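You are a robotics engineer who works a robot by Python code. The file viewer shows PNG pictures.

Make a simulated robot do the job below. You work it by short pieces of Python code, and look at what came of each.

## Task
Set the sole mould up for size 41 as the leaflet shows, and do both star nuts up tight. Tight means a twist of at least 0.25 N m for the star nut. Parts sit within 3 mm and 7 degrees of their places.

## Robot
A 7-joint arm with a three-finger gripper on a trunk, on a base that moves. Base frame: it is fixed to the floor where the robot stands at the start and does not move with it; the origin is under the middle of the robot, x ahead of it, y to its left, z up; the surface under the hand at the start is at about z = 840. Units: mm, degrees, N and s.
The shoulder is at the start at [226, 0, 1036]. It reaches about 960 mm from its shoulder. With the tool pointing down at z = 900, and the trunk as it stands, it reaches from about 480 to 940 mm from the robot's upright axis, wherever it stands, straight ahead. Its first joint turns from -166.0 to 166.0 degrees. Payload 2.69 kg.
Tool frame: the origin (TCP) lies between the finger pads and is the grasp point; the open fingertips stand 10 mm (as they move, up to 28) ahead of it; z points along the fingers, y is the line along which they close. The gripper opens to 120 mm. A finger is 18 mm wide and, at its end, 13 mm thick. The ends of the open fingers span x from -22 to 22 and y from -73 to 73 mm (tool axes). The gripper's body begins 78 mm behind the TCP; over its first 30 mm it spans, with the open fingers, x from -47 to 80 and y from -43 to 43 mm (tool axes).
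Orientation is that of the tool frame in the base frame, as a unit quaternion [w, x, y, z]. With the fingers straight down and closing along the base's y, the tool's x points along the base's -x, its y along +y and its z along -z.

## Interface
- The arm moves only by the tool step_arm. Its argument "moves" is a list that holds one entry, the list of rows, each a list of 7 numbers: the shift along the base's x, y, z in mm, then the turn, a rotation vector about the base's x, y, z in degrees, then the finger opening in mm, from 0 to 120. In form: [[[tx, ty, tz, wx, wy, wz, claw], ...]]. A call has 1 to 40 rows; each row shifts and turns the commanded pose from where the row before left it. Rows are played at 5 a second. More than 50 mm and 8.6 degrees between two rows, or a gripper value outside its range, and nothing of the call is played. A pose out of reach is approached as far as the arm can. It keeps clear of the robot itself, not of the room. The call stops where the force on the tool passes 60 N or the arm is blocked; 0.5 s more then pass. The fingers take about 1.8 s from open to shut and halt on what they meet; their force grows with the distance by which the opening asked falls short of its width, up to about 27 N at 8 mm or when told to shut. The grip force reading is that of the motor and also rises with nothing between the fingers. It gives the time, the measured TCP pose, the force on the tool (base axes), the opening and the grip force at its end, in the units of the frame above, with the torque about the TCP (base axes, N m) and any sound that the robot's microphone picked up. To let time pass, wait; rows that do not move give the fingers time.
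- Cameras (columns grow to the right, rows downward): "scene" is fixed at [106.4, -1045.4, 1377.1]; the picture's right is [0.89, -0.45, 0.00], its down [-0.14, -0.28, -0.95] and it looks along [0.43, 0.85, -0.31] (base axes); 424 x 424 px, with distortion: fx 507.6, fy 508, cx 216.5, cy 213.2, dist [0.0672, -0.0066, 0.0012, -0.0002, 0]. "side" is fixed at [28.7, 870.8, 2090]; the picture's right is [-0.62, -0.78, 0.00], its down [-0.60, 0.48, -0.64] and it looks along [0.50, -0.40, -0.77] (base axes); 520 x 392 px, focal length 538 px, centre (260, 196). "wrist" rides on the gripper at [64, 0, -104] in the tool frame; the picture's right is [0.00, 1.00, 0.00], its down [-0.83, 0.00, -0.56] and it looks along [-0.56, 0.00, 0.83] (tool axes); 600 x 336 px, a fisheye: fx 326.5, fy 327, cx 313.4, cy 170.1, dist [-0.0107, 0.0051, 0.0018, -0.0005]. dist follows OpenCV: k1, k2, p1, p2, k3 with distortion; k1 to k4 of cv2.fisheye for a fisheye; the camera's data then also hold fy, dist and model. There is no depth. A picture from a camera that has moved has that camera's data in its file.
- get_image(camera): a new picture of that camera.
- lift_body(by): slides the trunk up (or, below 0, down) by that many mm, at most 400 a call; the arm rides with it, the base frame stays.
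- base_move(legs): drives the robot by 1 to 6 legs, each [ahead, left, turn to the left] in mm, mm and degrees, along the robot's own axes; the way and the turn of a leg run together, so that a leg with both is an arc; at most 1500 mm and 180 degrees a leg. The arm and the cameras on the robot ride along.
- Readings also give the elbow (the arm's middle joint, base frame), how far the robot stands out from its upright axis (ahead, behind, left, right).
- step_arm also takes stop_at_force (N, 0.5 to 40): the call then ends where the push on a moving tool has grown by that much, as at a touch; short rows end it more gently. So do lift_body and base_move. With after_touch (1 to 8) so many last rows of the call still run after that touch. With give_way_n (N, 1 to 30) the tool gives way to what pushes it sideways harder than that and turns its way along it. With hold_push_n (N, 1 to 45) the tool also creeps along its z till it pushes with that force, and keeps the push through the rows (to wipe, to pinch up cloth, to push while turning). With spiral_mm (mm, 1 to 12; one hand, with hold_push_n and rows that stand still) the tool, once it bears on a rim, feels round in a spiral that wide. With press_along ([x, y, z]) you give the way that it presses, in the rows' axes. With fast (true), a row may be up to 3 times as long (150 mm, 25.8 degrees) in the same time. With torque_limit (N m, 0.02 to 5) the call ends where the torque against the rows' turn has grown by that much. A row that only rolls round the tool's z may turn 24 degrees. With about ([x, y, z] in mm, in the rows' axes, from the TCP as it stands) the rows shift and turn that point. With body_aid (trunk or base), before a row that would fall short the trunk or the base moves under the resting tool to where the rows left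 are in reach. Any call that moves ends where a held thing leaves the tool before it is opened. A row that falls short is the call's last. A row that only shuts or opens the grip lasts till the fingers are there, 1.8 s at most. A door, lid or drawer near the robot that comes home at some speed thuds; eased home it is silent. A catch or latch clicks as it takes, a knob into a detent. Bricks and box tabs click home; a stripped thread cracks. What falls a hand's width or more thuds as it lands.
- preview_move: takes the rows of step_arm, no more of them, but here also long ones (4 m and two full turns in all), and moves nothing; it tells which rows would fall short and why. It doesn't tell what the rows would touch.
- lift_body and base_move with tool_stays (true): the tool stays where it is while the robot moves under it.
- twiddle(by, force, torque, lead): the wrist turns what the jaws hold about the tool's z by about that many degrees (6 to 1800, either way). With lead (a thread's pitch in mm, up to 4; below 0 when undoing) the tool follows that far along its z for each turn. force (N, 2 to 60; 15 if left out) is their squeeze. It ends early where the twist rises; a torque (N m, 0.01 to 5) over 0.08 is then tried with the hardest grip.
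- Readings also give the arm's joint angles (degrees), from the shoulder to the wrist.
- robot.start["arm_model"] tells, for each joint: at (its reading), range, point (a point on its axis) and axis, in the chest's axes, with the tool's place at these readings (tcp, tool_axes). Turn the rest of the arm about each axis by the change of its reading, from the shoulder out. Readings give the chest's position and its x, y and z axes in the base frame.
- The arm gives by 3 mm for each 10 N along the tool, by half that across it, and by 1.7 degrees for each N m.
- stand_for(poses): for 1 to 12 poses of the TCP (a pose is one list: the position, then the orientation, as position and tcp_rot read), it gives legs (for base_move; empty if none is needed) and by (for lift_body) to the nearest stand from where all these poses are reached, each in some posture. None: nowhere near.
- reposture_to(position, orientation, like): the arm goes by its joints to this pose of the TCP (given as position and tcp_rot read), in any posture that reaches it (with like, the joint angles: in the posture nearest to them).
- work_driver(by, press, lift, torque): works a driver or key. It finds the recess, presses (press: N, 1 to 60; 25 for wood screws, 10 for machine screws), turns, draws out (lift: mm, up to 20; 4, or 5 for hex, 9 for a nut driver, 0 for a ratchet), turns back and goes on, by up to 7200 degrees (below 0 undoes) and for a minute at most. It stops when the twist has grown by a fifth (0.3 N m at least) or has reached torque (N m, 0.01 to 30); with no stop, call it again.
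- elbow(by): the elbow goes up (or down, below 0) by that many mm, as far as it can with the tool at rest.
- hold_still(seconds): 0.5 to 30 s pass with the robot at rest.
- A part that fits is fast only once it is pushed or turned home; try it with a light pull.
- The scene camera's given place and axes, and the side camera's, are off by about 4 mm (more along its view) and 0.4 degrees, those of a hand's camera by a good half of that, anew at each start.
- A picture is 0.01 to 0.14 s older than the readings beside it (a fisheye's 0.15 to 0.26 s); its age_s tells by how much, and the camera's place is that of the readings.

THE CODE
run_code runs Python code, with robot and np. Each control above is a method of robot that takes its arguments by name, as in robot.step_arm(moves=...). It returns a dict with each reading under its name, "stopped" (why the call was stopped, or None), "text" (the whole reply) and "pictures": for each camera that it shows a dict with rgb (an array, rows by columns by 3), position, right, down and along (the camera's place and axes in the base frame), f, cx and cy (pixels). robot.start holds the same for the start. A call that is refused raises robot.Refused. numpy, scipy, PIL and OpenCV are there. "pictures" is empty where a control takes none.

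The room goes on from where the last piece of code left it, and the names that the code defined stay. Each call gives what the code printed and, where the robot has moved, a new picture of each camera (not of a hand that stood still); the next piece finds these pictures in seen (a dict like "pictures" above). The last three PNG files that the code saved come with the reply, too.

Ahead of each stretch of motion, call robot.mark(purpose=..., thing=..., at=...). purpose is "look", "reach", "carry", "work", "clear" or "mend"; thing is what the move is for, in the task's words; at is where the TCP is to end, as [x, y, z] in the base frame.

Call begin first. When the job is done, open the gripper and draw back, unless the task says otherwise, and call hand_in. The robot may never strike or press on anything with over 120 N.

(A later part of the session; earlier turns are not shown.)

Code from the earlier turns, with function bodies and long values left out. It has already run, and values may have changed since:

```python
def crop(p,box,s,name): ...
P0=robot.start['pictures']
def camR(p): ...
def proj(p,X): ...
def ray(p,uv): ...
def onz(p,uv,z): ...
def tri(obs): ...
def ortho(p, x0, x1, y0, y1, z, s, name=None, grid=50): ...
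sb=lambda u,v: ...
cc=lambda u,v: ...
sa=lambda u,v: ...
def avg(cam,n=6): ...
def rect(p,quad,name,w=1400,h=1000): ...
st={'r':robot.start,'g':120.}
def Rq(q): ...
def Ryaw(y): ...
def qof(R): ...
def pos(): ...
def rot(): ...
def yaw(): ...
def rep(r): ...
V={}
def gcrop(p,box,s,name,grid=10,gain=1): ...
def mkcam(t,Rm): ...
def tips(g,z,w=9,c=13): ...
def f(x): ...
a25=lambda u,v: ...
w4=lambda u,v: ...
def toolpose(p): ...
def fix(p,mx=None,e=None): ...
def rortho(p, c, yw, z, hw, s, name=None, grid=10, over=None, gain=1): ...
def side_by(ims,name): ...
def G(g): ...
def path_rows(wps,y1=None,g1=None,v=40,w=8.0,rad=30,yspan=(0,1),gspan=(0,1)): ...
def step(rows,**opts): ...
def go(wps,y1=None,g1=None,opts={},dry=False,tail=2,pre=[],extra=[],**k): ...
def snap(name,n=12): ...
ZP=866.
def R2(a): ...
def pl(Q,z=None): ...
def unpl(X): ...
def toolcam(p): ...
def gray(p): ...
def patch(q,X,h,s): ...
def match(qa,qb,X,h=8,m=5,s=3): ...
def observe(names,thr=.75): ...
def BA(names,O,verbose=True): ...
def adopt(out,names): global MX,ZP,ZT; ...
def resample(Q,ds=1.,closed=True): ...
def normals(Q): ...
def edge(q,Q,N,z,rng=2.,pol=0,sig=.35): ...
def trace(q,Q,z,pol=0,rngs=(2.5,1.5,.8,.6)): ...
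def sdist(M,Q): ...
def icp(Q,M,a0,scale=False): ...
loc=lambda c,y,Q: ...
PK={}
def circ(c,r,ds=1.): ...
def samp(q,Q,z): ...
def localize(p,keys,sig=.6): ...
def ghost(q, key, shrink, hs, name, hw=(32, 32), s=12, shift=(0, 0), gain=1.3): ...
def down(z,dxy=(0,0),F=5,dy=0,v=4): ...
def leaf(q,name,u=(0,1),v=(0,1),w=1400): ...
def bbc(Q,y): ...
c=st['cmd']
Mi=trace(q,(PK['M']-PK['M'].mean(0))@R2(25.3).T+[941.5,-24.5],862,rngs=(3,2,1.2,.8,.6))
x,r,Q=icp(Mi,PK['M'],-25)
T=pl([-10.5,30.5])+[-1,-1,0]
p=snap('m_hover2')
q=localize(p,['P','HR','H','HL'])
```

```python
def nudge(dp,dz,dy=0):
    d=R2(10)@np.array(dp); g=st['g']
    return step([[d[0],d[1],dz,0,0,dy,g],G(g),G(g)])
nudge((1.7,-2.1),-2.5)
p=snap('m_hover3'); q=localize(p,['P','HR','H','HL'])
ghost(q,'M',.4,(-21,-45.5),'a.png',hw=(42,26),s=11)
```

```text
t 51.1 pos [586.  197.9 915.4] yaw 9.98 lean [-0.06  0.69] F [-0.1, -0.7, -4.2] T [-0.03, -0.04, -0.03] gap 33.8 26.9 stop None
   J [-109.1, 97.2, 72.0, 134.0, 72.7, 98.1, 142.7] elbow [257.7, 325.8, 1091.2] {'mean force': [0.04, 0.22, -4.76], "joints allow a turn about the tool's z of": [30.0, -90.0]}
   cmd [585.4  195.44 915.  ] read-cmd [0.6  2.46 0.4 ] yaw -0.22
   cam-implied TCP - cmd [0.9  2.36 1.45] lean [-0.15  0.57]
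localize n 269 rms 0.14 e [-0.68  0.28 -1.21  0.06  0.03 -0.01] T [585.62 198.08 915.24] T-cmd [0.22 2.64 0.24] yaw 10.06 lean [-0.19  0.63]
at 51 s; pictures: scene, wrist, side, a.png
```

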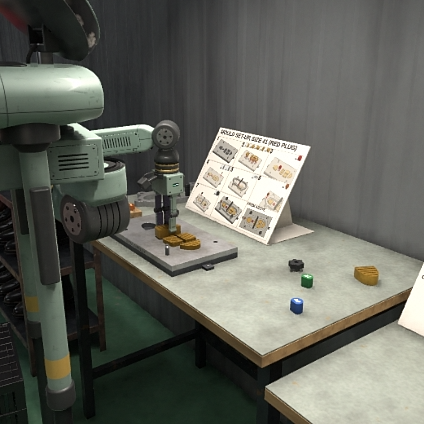

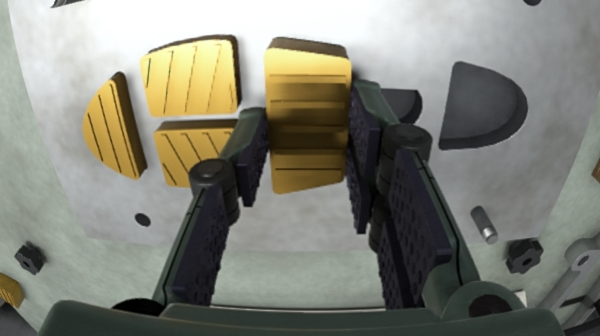

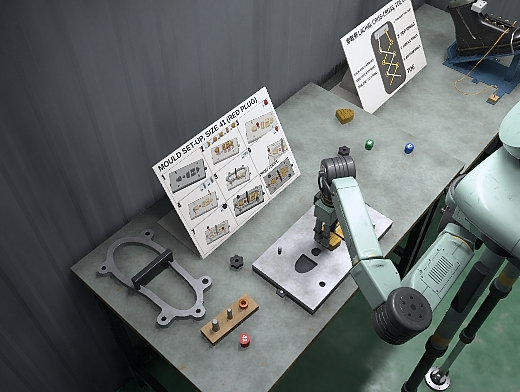

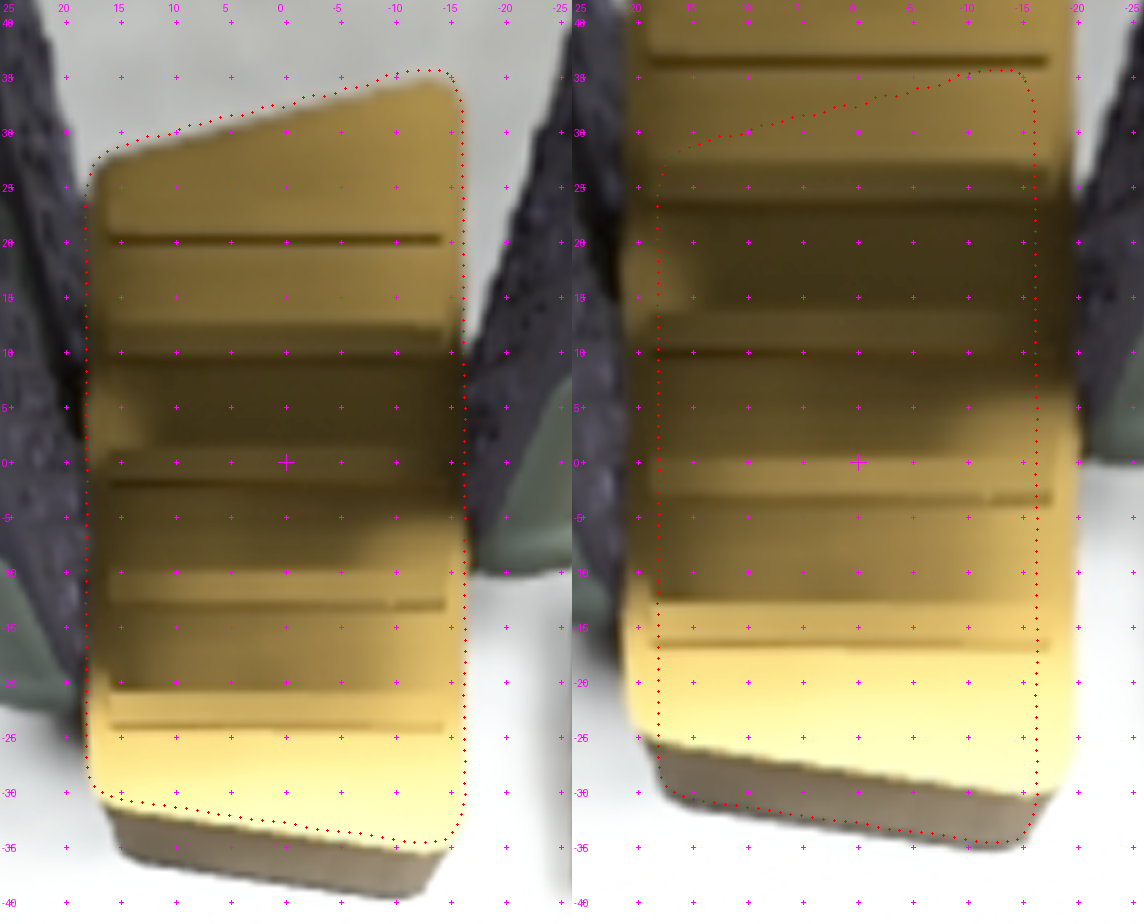

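```python
def down(z,dxy=(0,0),F=5,dy=0,v=4):
    dz=z-st['cmd'][2]+1; n=max(1,int(np.ceil(abs(dz)/v)))
    rows=[[dxy[0],dxy[1],-1,0,0,dy,st['g']]]+[[0,0,dz/n,0,0,0,st['g']] for i in range(n)]
    r=step(rows,stop_at_force=F)
    if r['stopped']: st['cmd'][:2]=st['plan'][:2]
    return r
down(897,R2(10)@[1.0,0.1],F=13)
```

```text
t 52.6 pos [587.5 199.1 899.5] yaw 10.10 lean [-0.04  0.46] F [0.9, -0.8, -1.5] T [-0.1, 0.03, -0.02] gap 33.8 26.8 stop None
   J [-109.1, 96.0, 74.4, 134.6, 75.1, 97.0, 142.8] elbow [253.3, 326.2, 1081.6] {"joints allow a turn about the tool's z of": [30.0, -120.0]}
   cmd [586.37 195.71 897.  ] read-cmd [1.13 3.39 2.5 ] yaw -0.10
at 53 s; pictures: scene, wrist, side
```

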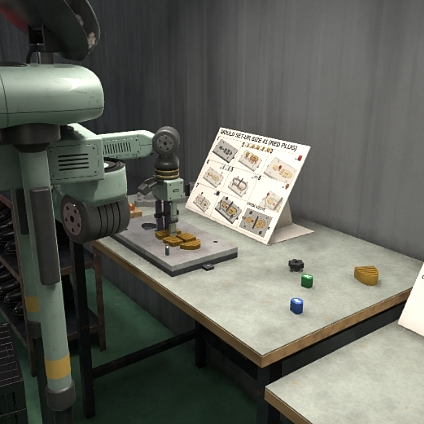

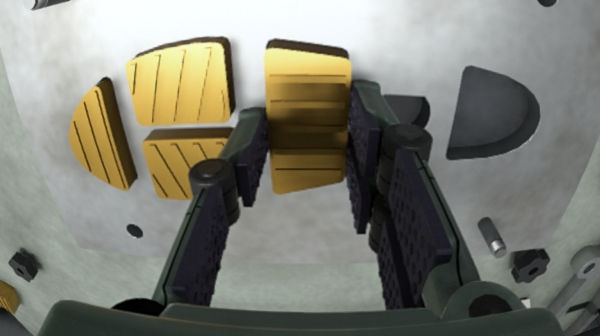

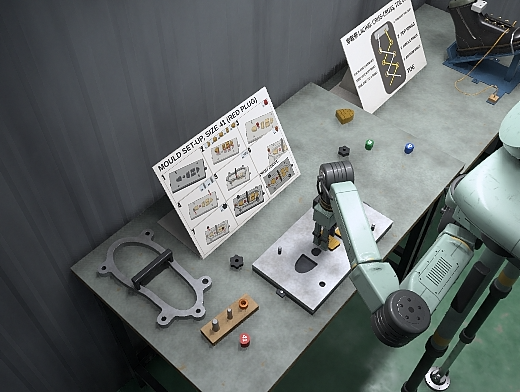

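```python
robot.mark(purpose='clear',thing='waist insert',at=[587,198,945])
step([[0,0,1,0,0,0,39.5]]+[G(39.5)])
st['cmd']+=[0,1.5,.5]
robot.mark(purpose='reach',thing='heel insert',at=[935,-221,882])
c=st['cmd']
go([[c[0],c[1],945],[935,-221,945],[935,-221,920]],-17,76,yspan=(.12,.85),gspan=(.2,.7),rad=25)
p=snap('h_pre'); q=fix(p)
Hi=trace(q,(PK['H']-PK['H'].mean(0))@R2(153).T+[936,-218.5],862,rngs=(5,3,2,1.2,.8,.6))
x,r,Q=icp(Hi,PK['H'],207); print(x,r,bbc(Hi,190-x[2]),190-x[2],q['T'])
rortho(q,(935,-221),-17,862,(38,38),10,'a.png',over=[(Hi,(255,0,0))])
rortho(P0['side'],(497,545),0,869,(22,22),16,'b.png')
```

```text
t 53.0 pos [587.4 199.5 899. ] yaw 10.10 lean [-0.14  0.33] F [-1.3, 0.7, 1.4] T [-0.03, -0.03, -0.02] gap 39.8 0.0 stop None
   J [-109.1, 95.9, 74.5, 134.5, 75.1, 97.0, 142.9] elbow [253.3, 326.2, 1081.6] {"joints allow a turn about the tool's z of": [30.0, -120.0]}
   cmd [586.37 195.71 898.  ] read-cmd [1.03 3.79 1.  ] yaw -0.10
t 57.1 pos [ 936.8 -219.9  920.5] yaw -17.14 lean [0.03 0.23] F [0.1, 0.7, -0.4] T [-0.01, 0.03, 0.0] gap 75.8 0.1 stop None
   J [-14.9, 103.6, 91.2, 66.1, 77.3, 94.7, 145.7] elbow [689.2, 38.0, 1121.2] {'mean force': [-0.27, 0.08, -0.26], "joints allow a turn about the tool's z of": [20.0, -320.0]}
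   cmd [ 935. -221.  920.] read-cmd [1.8 1.1 0.5] yaw -0.14
   cam-implied TCP - cmd [2.72 0.59 0.41] lean [-0.11  0.23]
size [51.07 55.48]
[ -0.05   0.01 206.92  -0.5 ] 0.1349298877133901 [ 932.52 -219.99] -16.924506868832395 [ 937.72 -220.41  920.41]
at 57 s; pictures: scene, wrist, side, a.png, b.png
```

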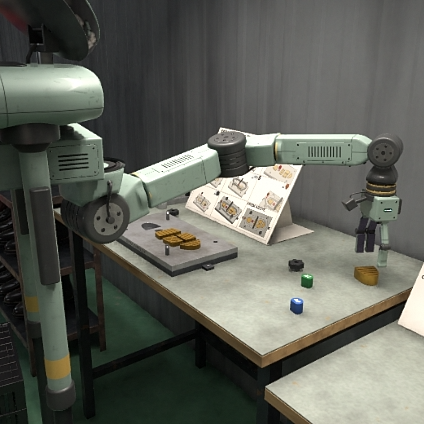

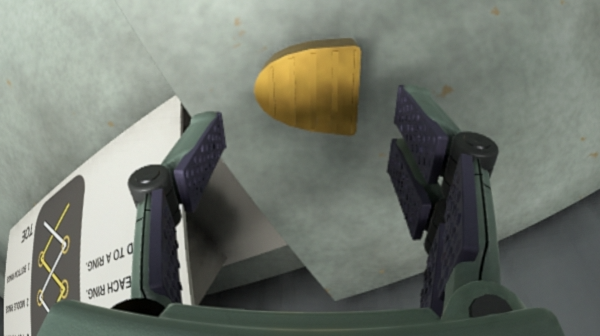

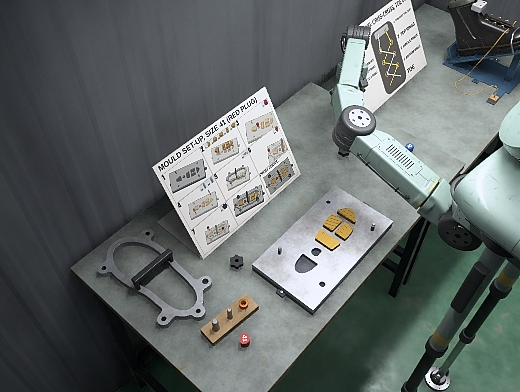

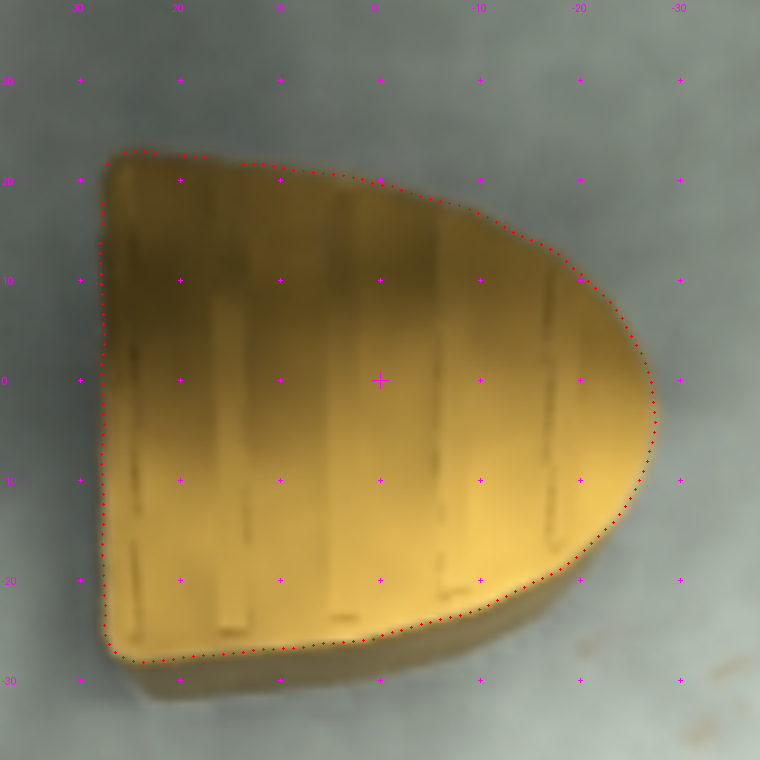

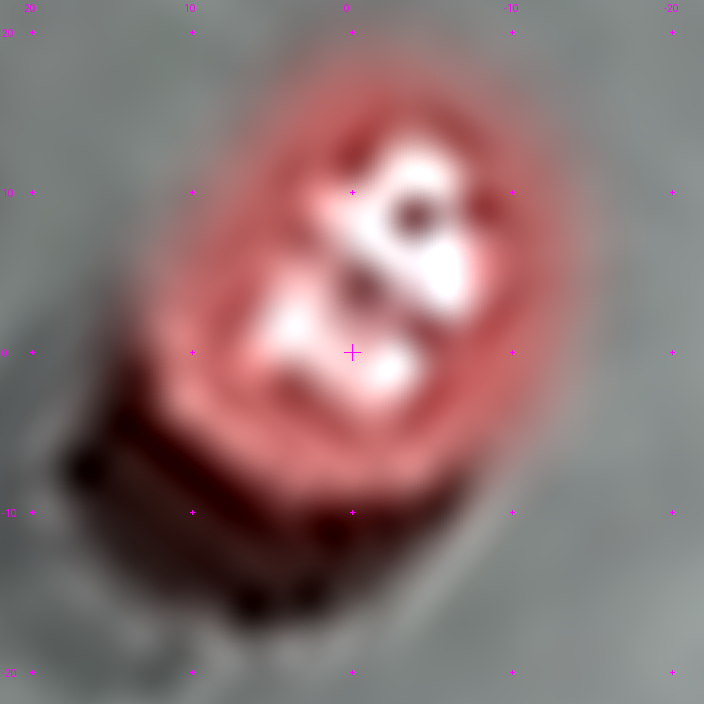

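```python
st['cmd']=np.array([937.5,-220.3,920.4])
go([[931.8,-219.8,900],[931.8,-219.8,880.6]],-16.8,66,v=20,tail=0,extra=[G(43)],yspan=(0,.6))
assert 53<st['r']['finger_gap']<58
T=pl([-11.6,131.1])
robot.mark(purpose='carry',thing='heel insert',at=[566,297,897])
go([[931.8,-219.8,948],[T[0],T[1],948],[T[0],T[1],920]],190.1,yspan=(.06,.95),rad=25,w=8.4)
p=snap('h_hover'); q=localize(p,['P','HR','H','HL'])
ghost(q,'H',.4,(-19,-43.5),'a.png',hw=(36,34),s=11)
rortho(q,pl([-10,60]),10,ZP,(110,150),5,'b.png',over=[(Q,(255,0,0)) for Q in PK.values()]+[(p['used'],(0,255,0))],grid=50)
```

```text
t 59.1 pos [ 931.1 -219.6  880.2] yaw -17.02 lean [-0.06  0.36] F [0.6, 0.1, -0.1] T [-0.05, 0.04, 0.01] gap 55.2 26.9 stop None
   J [-16.5, 100.8, 92.8, 70.3, 79.1, 91.4, 143.6] elbow [688.3, 46.6, 1099.4] {"joints allow a turn about the tool's z of": [30.0, -320.0]}
   cmd [ 931.8 -219.8  880.6] read-cmd [-0.7  0.2 -0.4] yaw -0.22
t 65.5 pos [567.3 299.4 920.8] yaw 190.10 lean [ 0.28 -0.55] F [-0.6, -0.2, -4.8] T [0.03, -0.02, -0.01] gap 55.2 26.8 stop None
   J [-118.7, 105.1, 78.5, 122.3, 70.7, 91.1, -15.4] elbow [201.1, 298.5, 1136.7] {'mean force': [-0.2, 0.29, -5.13], "joints allow a turn about the tool's z of": [190.0, -30.0]}
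   cmd [565.81 297.09 920.  ] read-cmd [1.49 2.31 0.8 ] yaw -0.00
   cam-implied TCP - cmd [0.75 1.3  1.97] lean [ 0.3  -0.41]
localize n 118 rms 0.15 e [ 0.38  0.57 -1.44 -0.03 -0.03  0.  ] T [566.94 298.96 920.53] T-cmd [1.13 1.87 0.53] yaw -169.85 lean [ 0.33 -0.44]
at 66 s; pictures: scene, wrist, side, a.png, b.png
```

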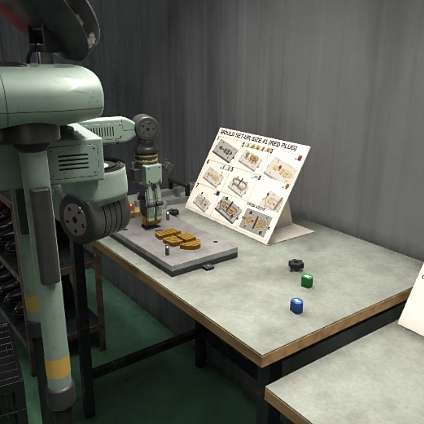

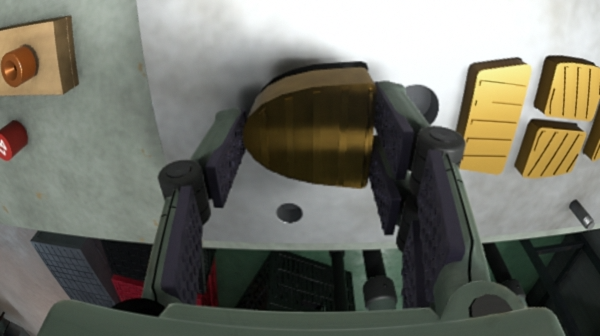

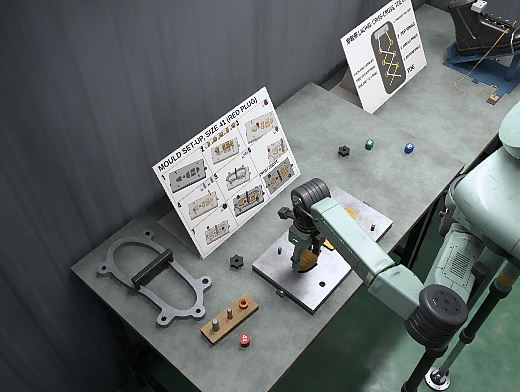

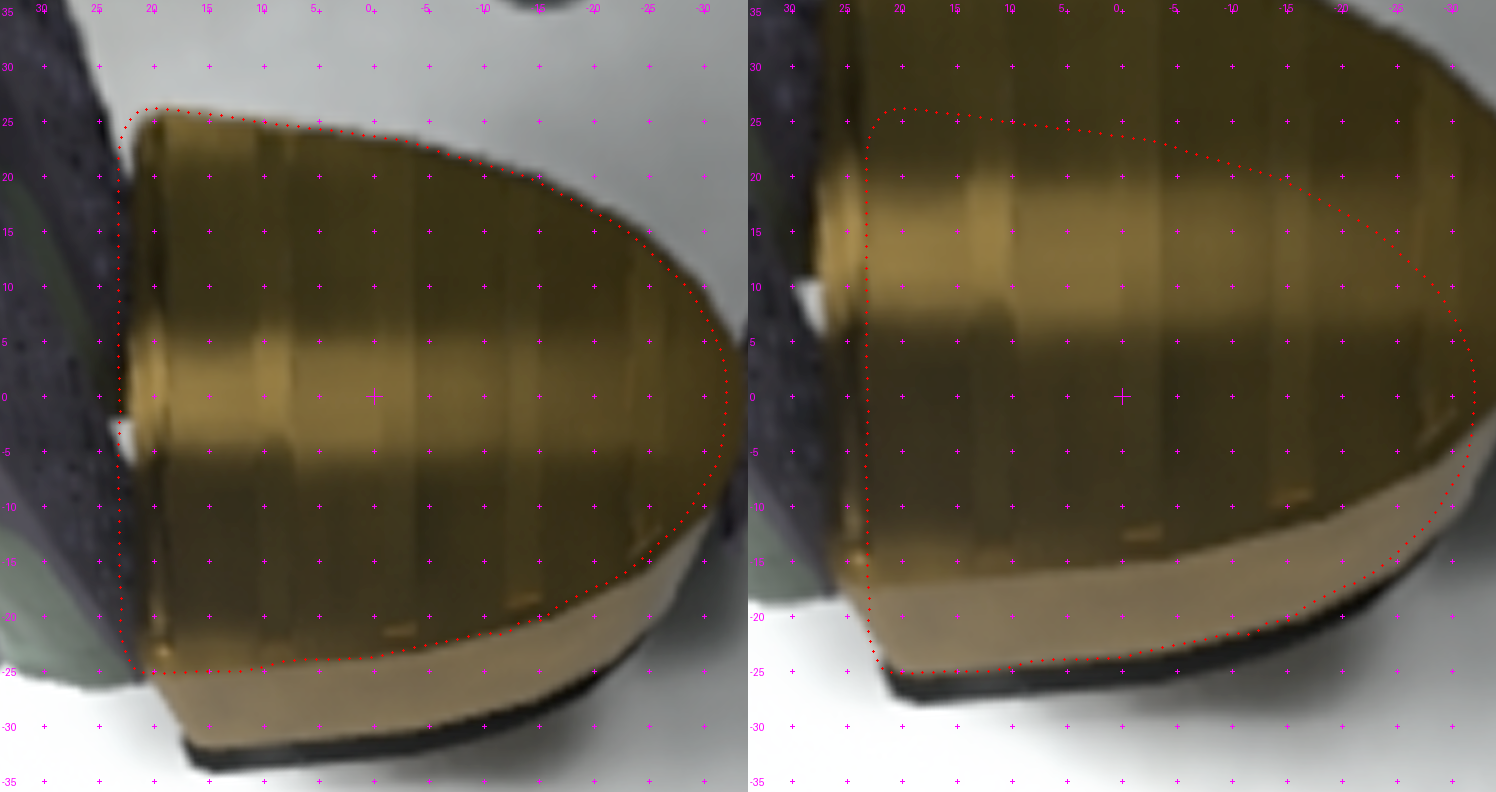

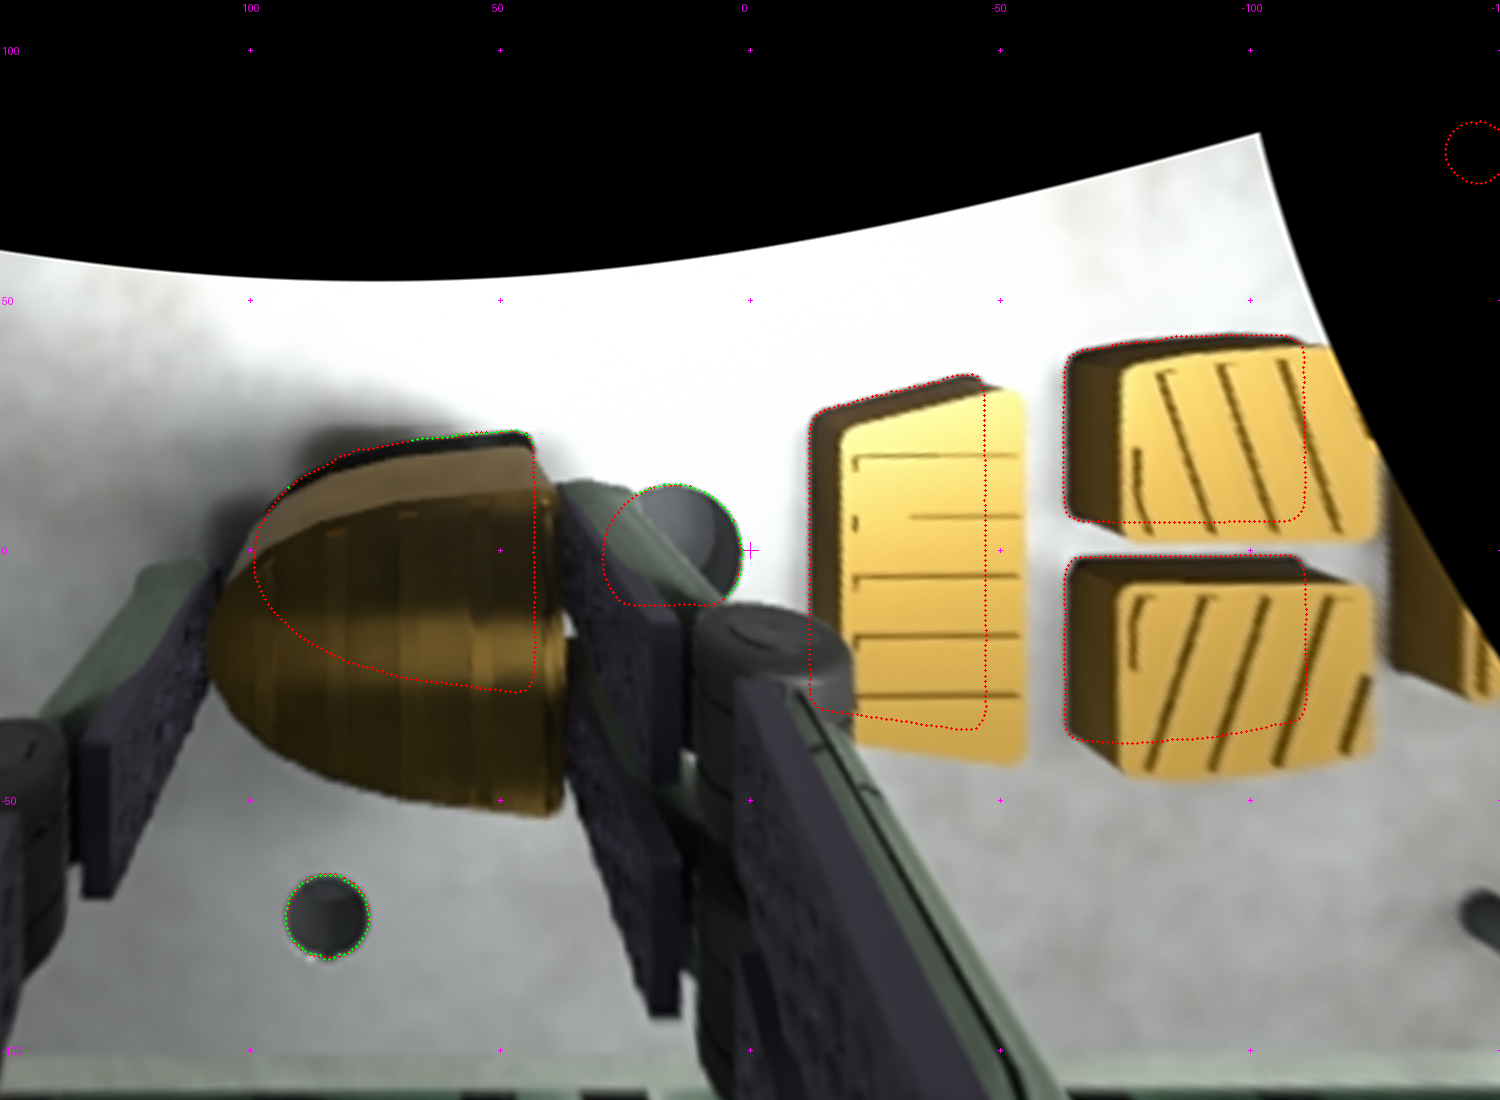

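```python
down(894.5,R2(10)@[0.1,-1.15],F=13)
```

```text
t 67.5 pos [566.3 297.7 897.7] yaw 190.33 lean [ 0.01 -0.11] F [-0.4, -1.5, 4.2] T [0.18, 0.11, 0.02] gap 55.2 26.5 stop None
   J [-118.5, 103.8, 81.4, 123.9, 73.7, 89.1, -16.4] elbow [203.3, 300.9, 1125.7] {"joints allow a turn about the tool's z of": [190.0, -50.0]}
   cmd [566.11 295.98 894.5 ] read-cmd [0.19 1.72 3.2 ] yaw 0.23
at 68 s; pictures: scene, wrist, side
```

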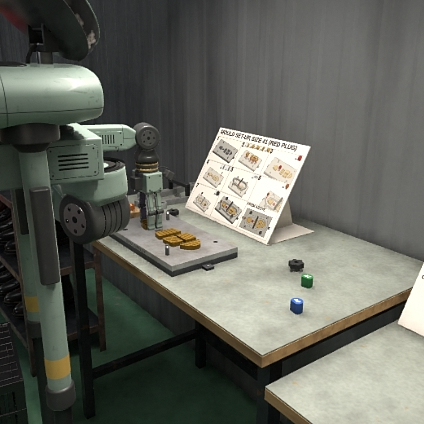

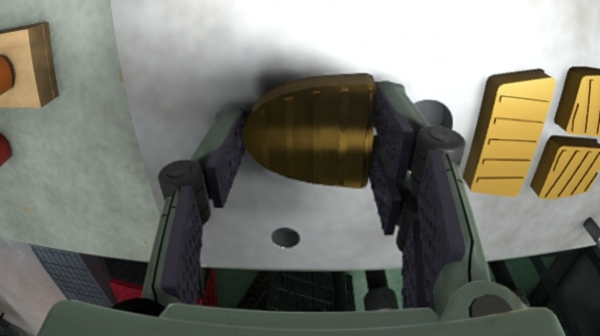

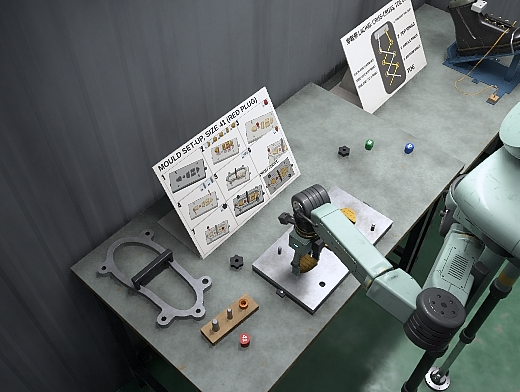

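```python
robot.mark(purpose='clear',thing='heel insert',at=[566,297,965])
step([[0,0,2,0,0,0,63],G(63)])
st['cmd']+=[0,1.5,.5]; c=st['cmd']
go([[c[0],c[1],965]])
p=snap('h_done'); q=localize(p,['P','HL'])
side_by([ortho_ for ortho_ in [rortho(k,(0,300),0,0,(1000,900),.3,grid=200,gain=1.5) for k in (q,seen['side'],P0['scene'])]],'a.png')
gcrop(V['h_hover'],(0,200,600,336),2.6,'b.png',grid=50,gain=1.8)
side_by([rortho(q,pl([-10,80]),10,ZP+11,(50,90),6,over=[(PK[k]-.4*normals(PK[k]),(255,0,0)) for k in 'MH']),rortho(q,(535,535),0,864,(75,75),4,grid=25)],'c.png')
```

```text
t 68.5 pos [564.8 297.2 896.9] yaw 190.10 lean [ 0.03 -0.34] F [0.4, -0.2, 3.5] T [0.14, 0.02, 0.02] gap 62.9 0.0 stop None
   J [-118.6, 103.7, 81.5, 123.8, 73.5, 89.2, -16.1] elbow [203.3, 300.9, 1125.7] {"joints allow a turn about the tool's z of": [190.0, -50.0]}
   cmd [566.11 295.98 896.5 ] read-cmd [-1.31  1.22  0.4 ] yaw -0.00
t 69.9 pos [565.6 297.4 964.9] yaw 190.10 lean [ 0.03 -0.34] F [0.7, 0.2, -0.3] T [0.01, -0.04, -0.01] gap 62.9 0.1 stop None
   J [-118.8, 108.0, 73.6, 119.6, 65.8, 94.6, -14.4] elbow [206.4, 293.6, 1154.7] {'mean force': [0.03, 0.27, 0.21], "joints allow a turn about the tool's z of": [190.0, -10.0]}
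   cmd [566.11 297.48 965.  ] read-cmd [-0.51 -0.08 -0.1 ] yaw -0.00
   cam-implied TCP - cmd [0.01 0.48 0.45] lean [ 0.   -0.27]
localize n 113 rms 0.17 e [-0.44 -0.08 -0.62 -0.   -0.02 -0.04] T [565.67 297.88 964.83] T-cmd [-0.43  0.4  -0.17] yaw -169.98 lean [ 0.02 -0.27]
at 70 s; pictures: scene, wrist, side, a.png, b.png, c.png
```

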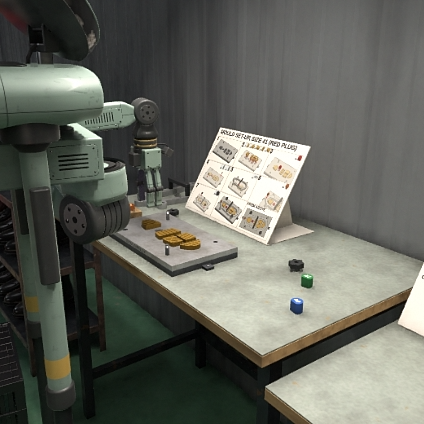

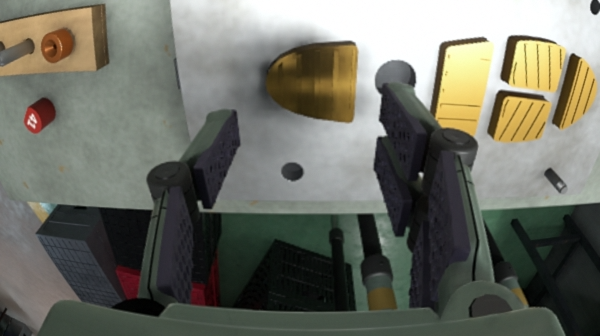

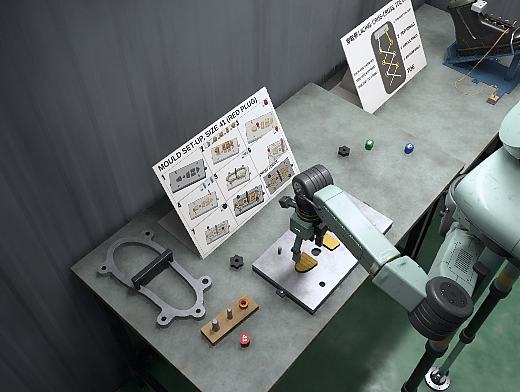

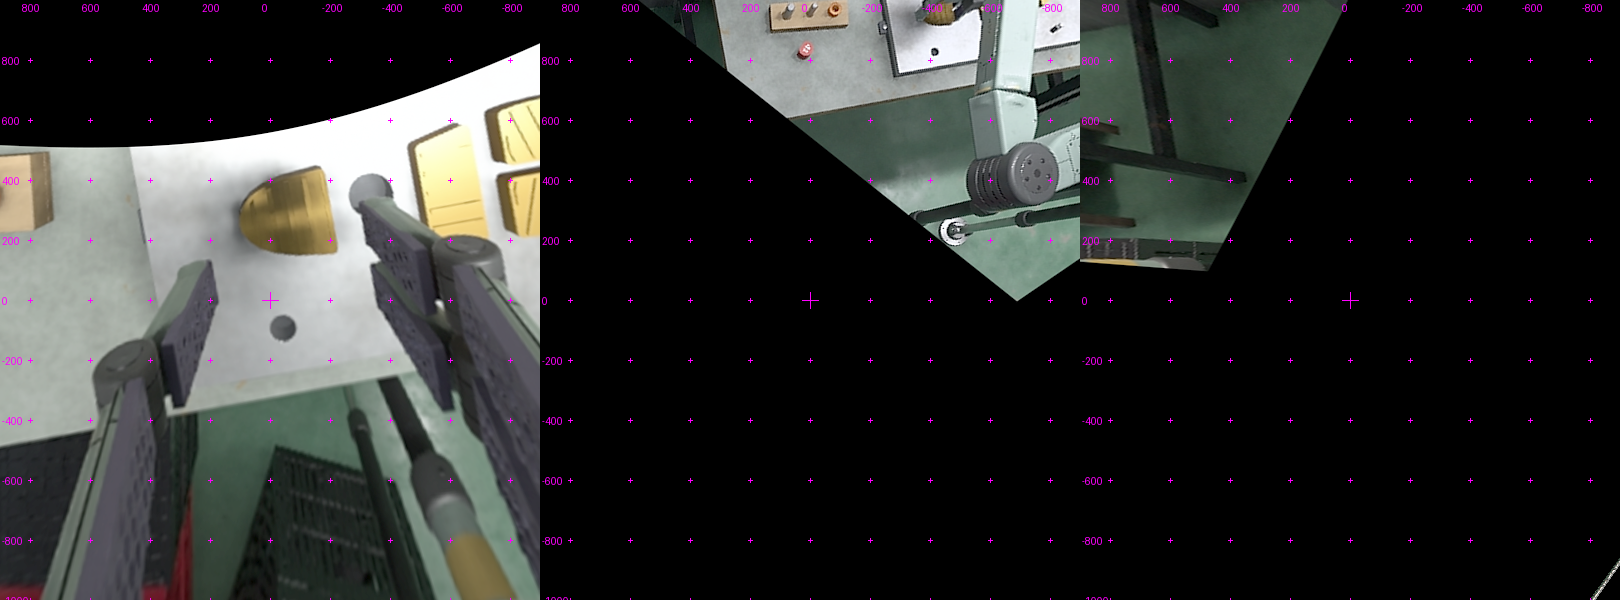

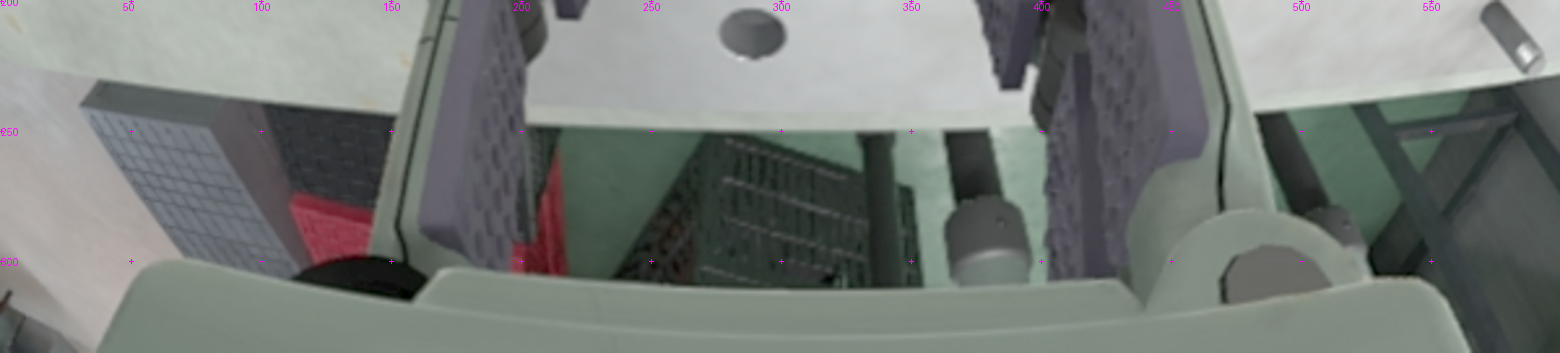

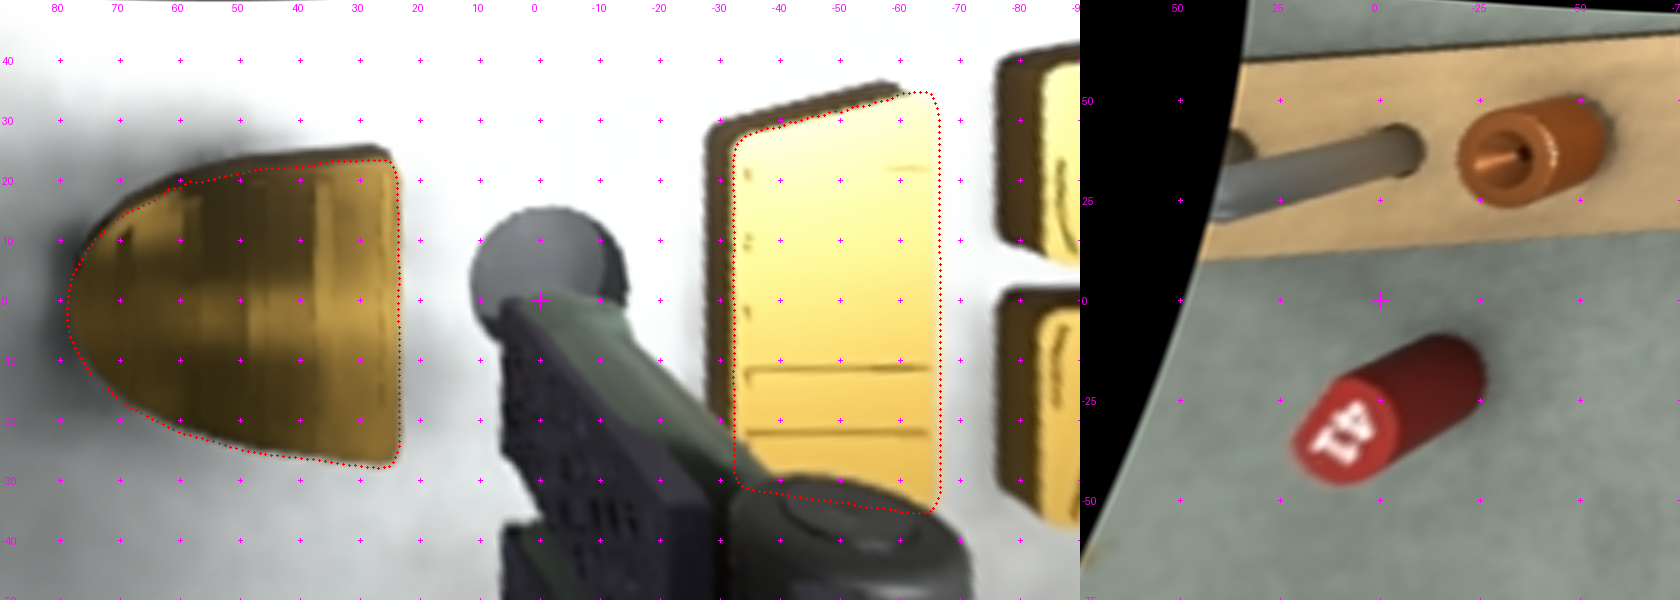

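```python
side_by([rortho(fix(V[k]),(0,500),0,0,(800,800),.4,grid=200,gain=2) for k in ('toe_pre2','toe_grip')],'a.png')
gcrop(P0['scene'],(0,220,130,424),5,'b.png',grid=20,gain=2)
print(onz(P0['scene'],(27,420),0),onz(P0['scene'],(20,375),0),onz(P0['scene'],(88,417),0))
```

```text
[189.51 744.54   0.  ] [ 197.97 1051.97    0.  ] [399.33 651.82   0.  ]
at 70 s; pictures: a.png, b.png
```

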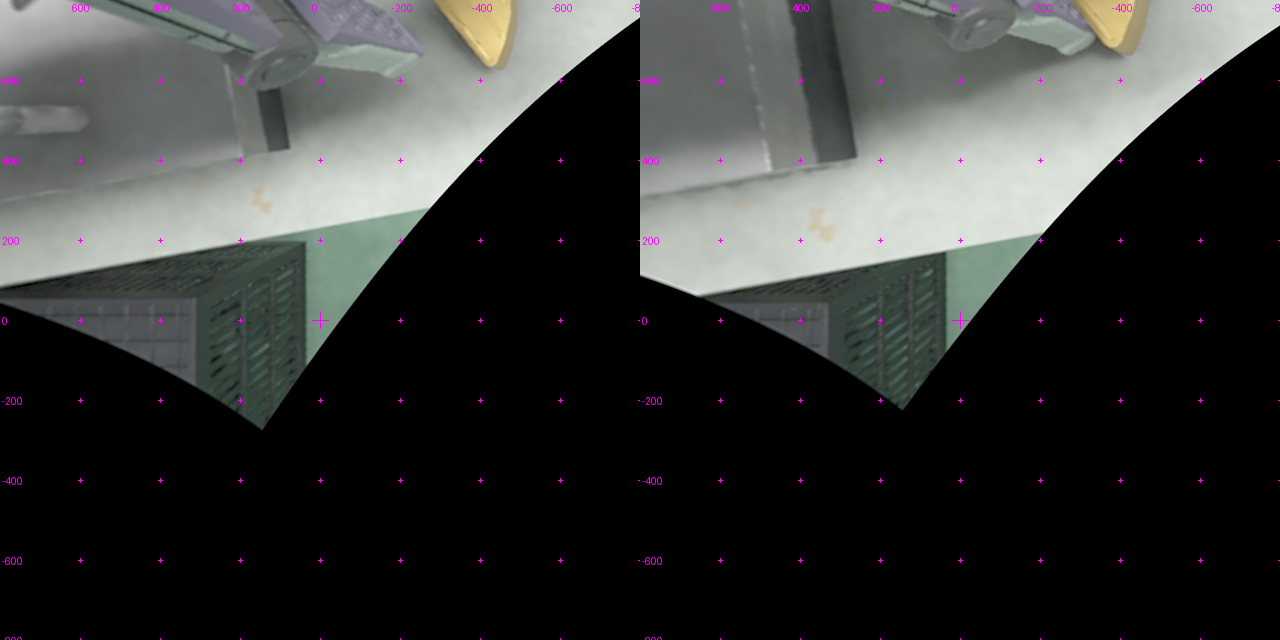

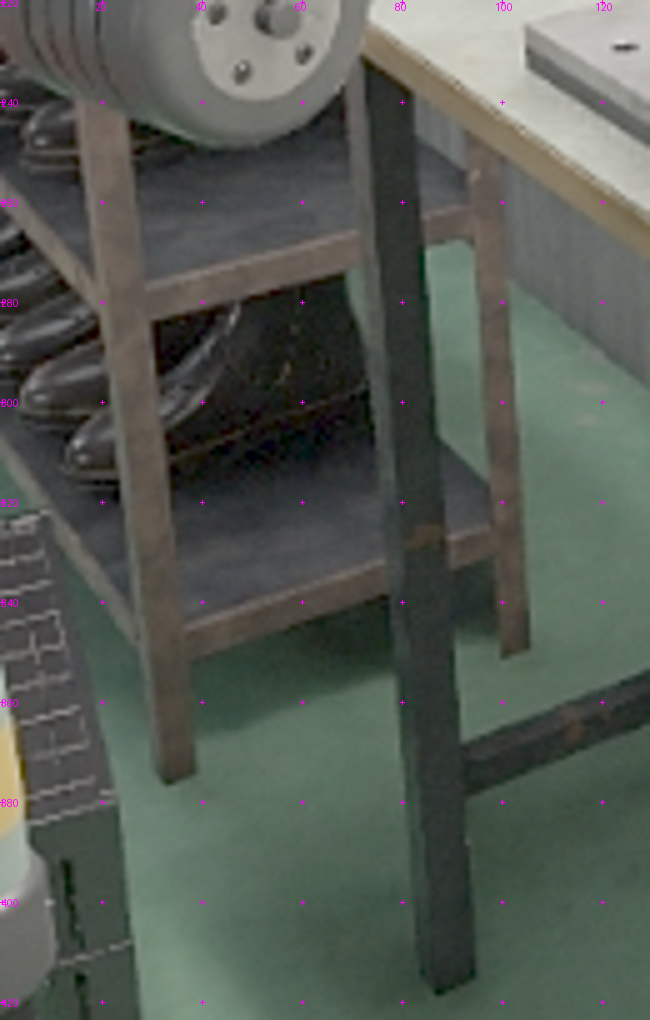

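```python
robot.mark(purpose='reach',thing='red plug 41',at=[501,546,882])
go([[501,546,958],[501,546,918]],145,46,yspan=(0,.85),rad=30)
p=snap('p_pre'); q=fix(p)
rortho(q,(501,546),145,862,(25,25),16,'a.png',grid=5)
crop(p,(0,0,600,336),2.5,'b.png')
```

```text
t 72.4 pos [500.1 545.6 914.7] yaw 144.62 lean [ 0.   -0.36] F [-0.6, 0.4, 0.1] T [0.03, 0.01, 0.02] gap 45.7 0.1 stop None
   J [-114.3, 99.6, 84.4, 79.0, 81.2, 97.5, 69.7] elbow [224.6, 319.8, 1097.0] {'mean force': [0.11, -0.07, -0.17], "joints allow a turn about the tool's z of": [100.0, -230.0]}
   cmd [501. 546. 918.] read-cmd [-0.9 -0.4 -3.3] yaw -0.38
   cam-implied TCP - cmd [-0.79 -0.08 -2.82] lean [ 0.03 -0.31]
at 72 s; pictures: scene, wrist, side, a.png, b.png
```

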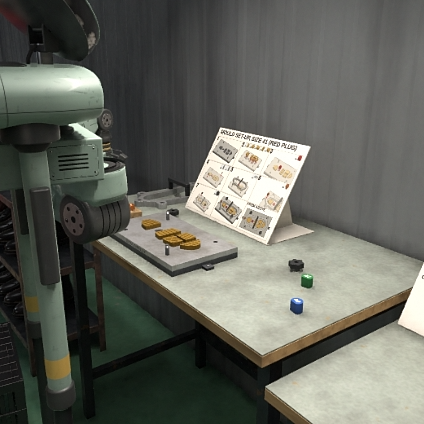

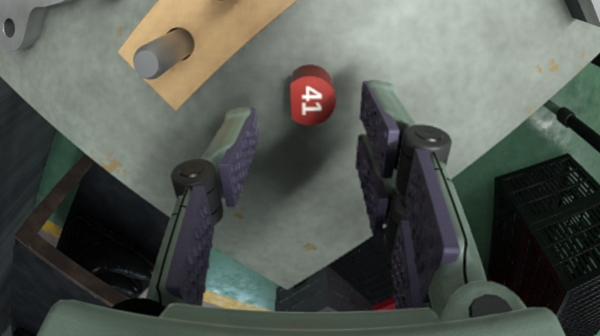

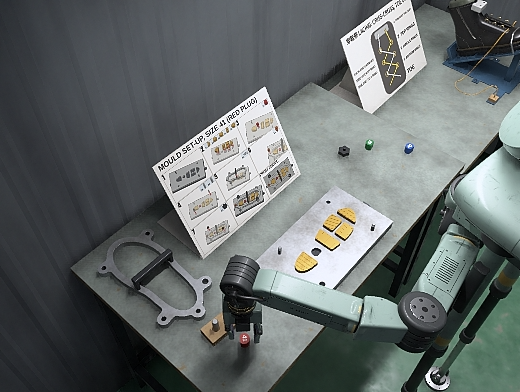

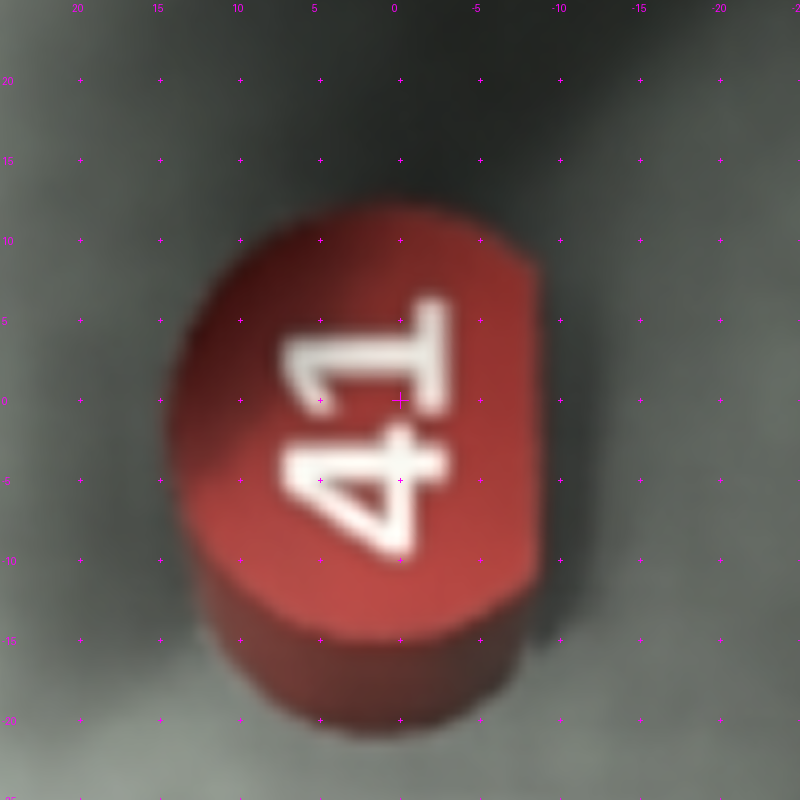

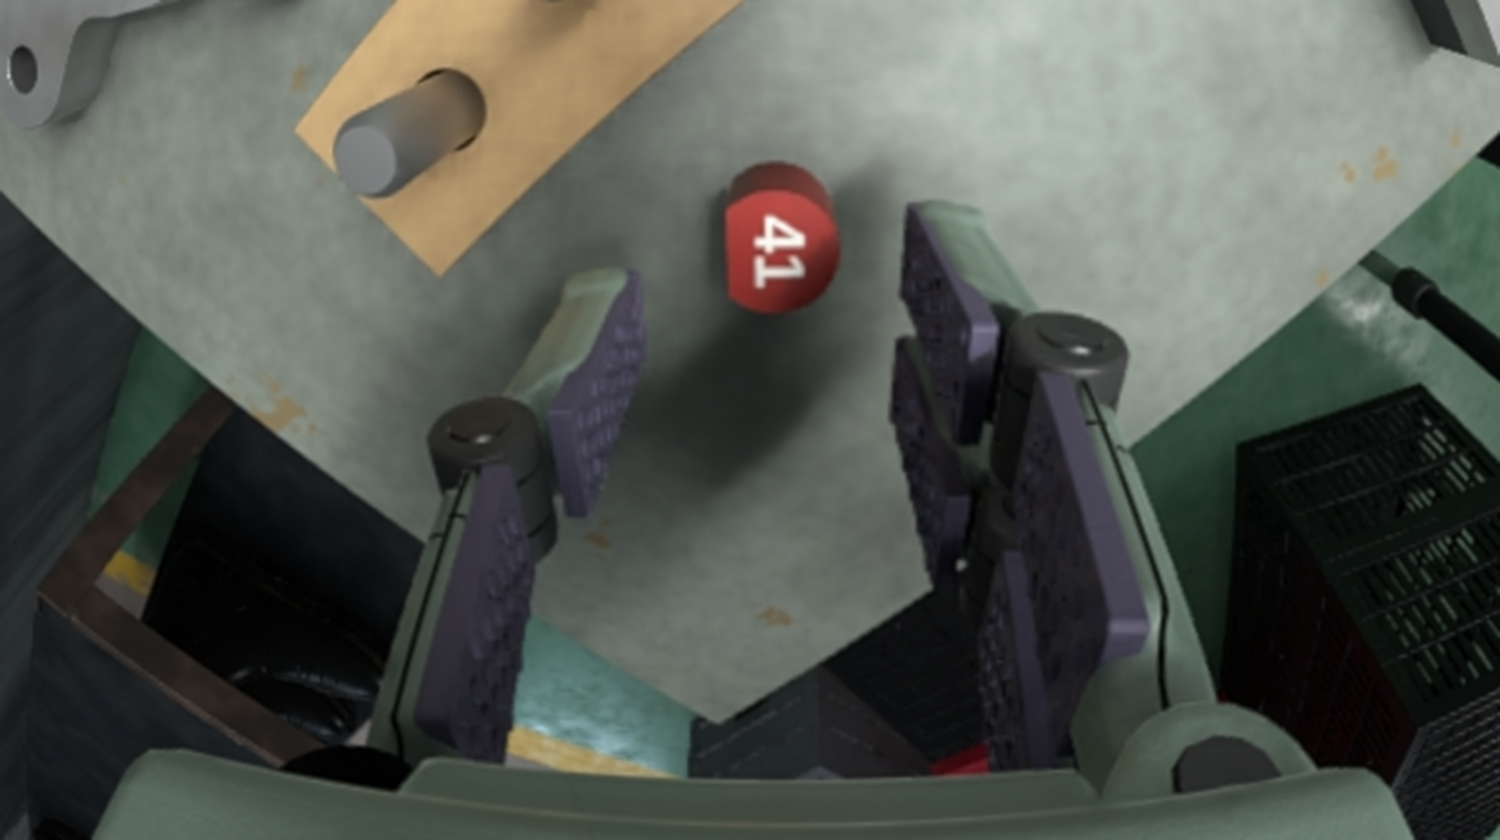

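```python
st['cmd']=np.array([500.2,545.8,914.8])
go([[500.6,542.8,898],[500.6,542.8,882]],145.3,36,v=20,tail=0,extra=[G(12)],yspan=(0,.6))
assert 20<st['r']['finger_gap']<26
T=pl([-9.2,75.6])
robot.mark(purpose='carry',thing='red plug 41',at=[578,243,898])
go([[500.6,542.8,950],[T[0],T[1],950],[T[0],T[1],920]],280,yspan=(.08,.93),rad=25,w=8.4)
```

```text
t 74.2 pos [500.5 542.9 882. ] yaw 145.09 lean [ 0.01 -0.36] F [-0.2, 0.0, 0.7] T [-0.01, 0.0, 0.03] gap 22.4 26.3 stop None
   J [-115.2, 97.3, 86.2, 81.4, 83.0, 95.0, 68.1] elbow [222.1, 316.9, 1084.4] {"joints allow a turn about the tool's z of": [100.0, -240.0]}
   cmd [500.6 542.8 882. ] read-cmd [-0.1  0.1  0. ] yaw -0.21
t 78.7 pos [576.5 242.6 922.8] yaw 280.14 lean [ 0.25 -0.06] F [-0.5, -0.6, -1.1] T [0.0, 0.0, 0.01] gap 22.4 25.9 stop None
   J [-115.9, 106.2, 76.0, 129.0, 68.8, 90.0, -115.3] elbow [221.6, 304.8, 1143.9] {'mean force': [0.17, 0.12, -0.49], "joints allow a turn about the tool's z of": [290.0, -30.0]}
   cmd [577.81 242.85 920.  ] read-cmd [-1.31 -0.25  2.8 ] yaw 0.14
at 79 s; pictures: scene, wrist, side
```

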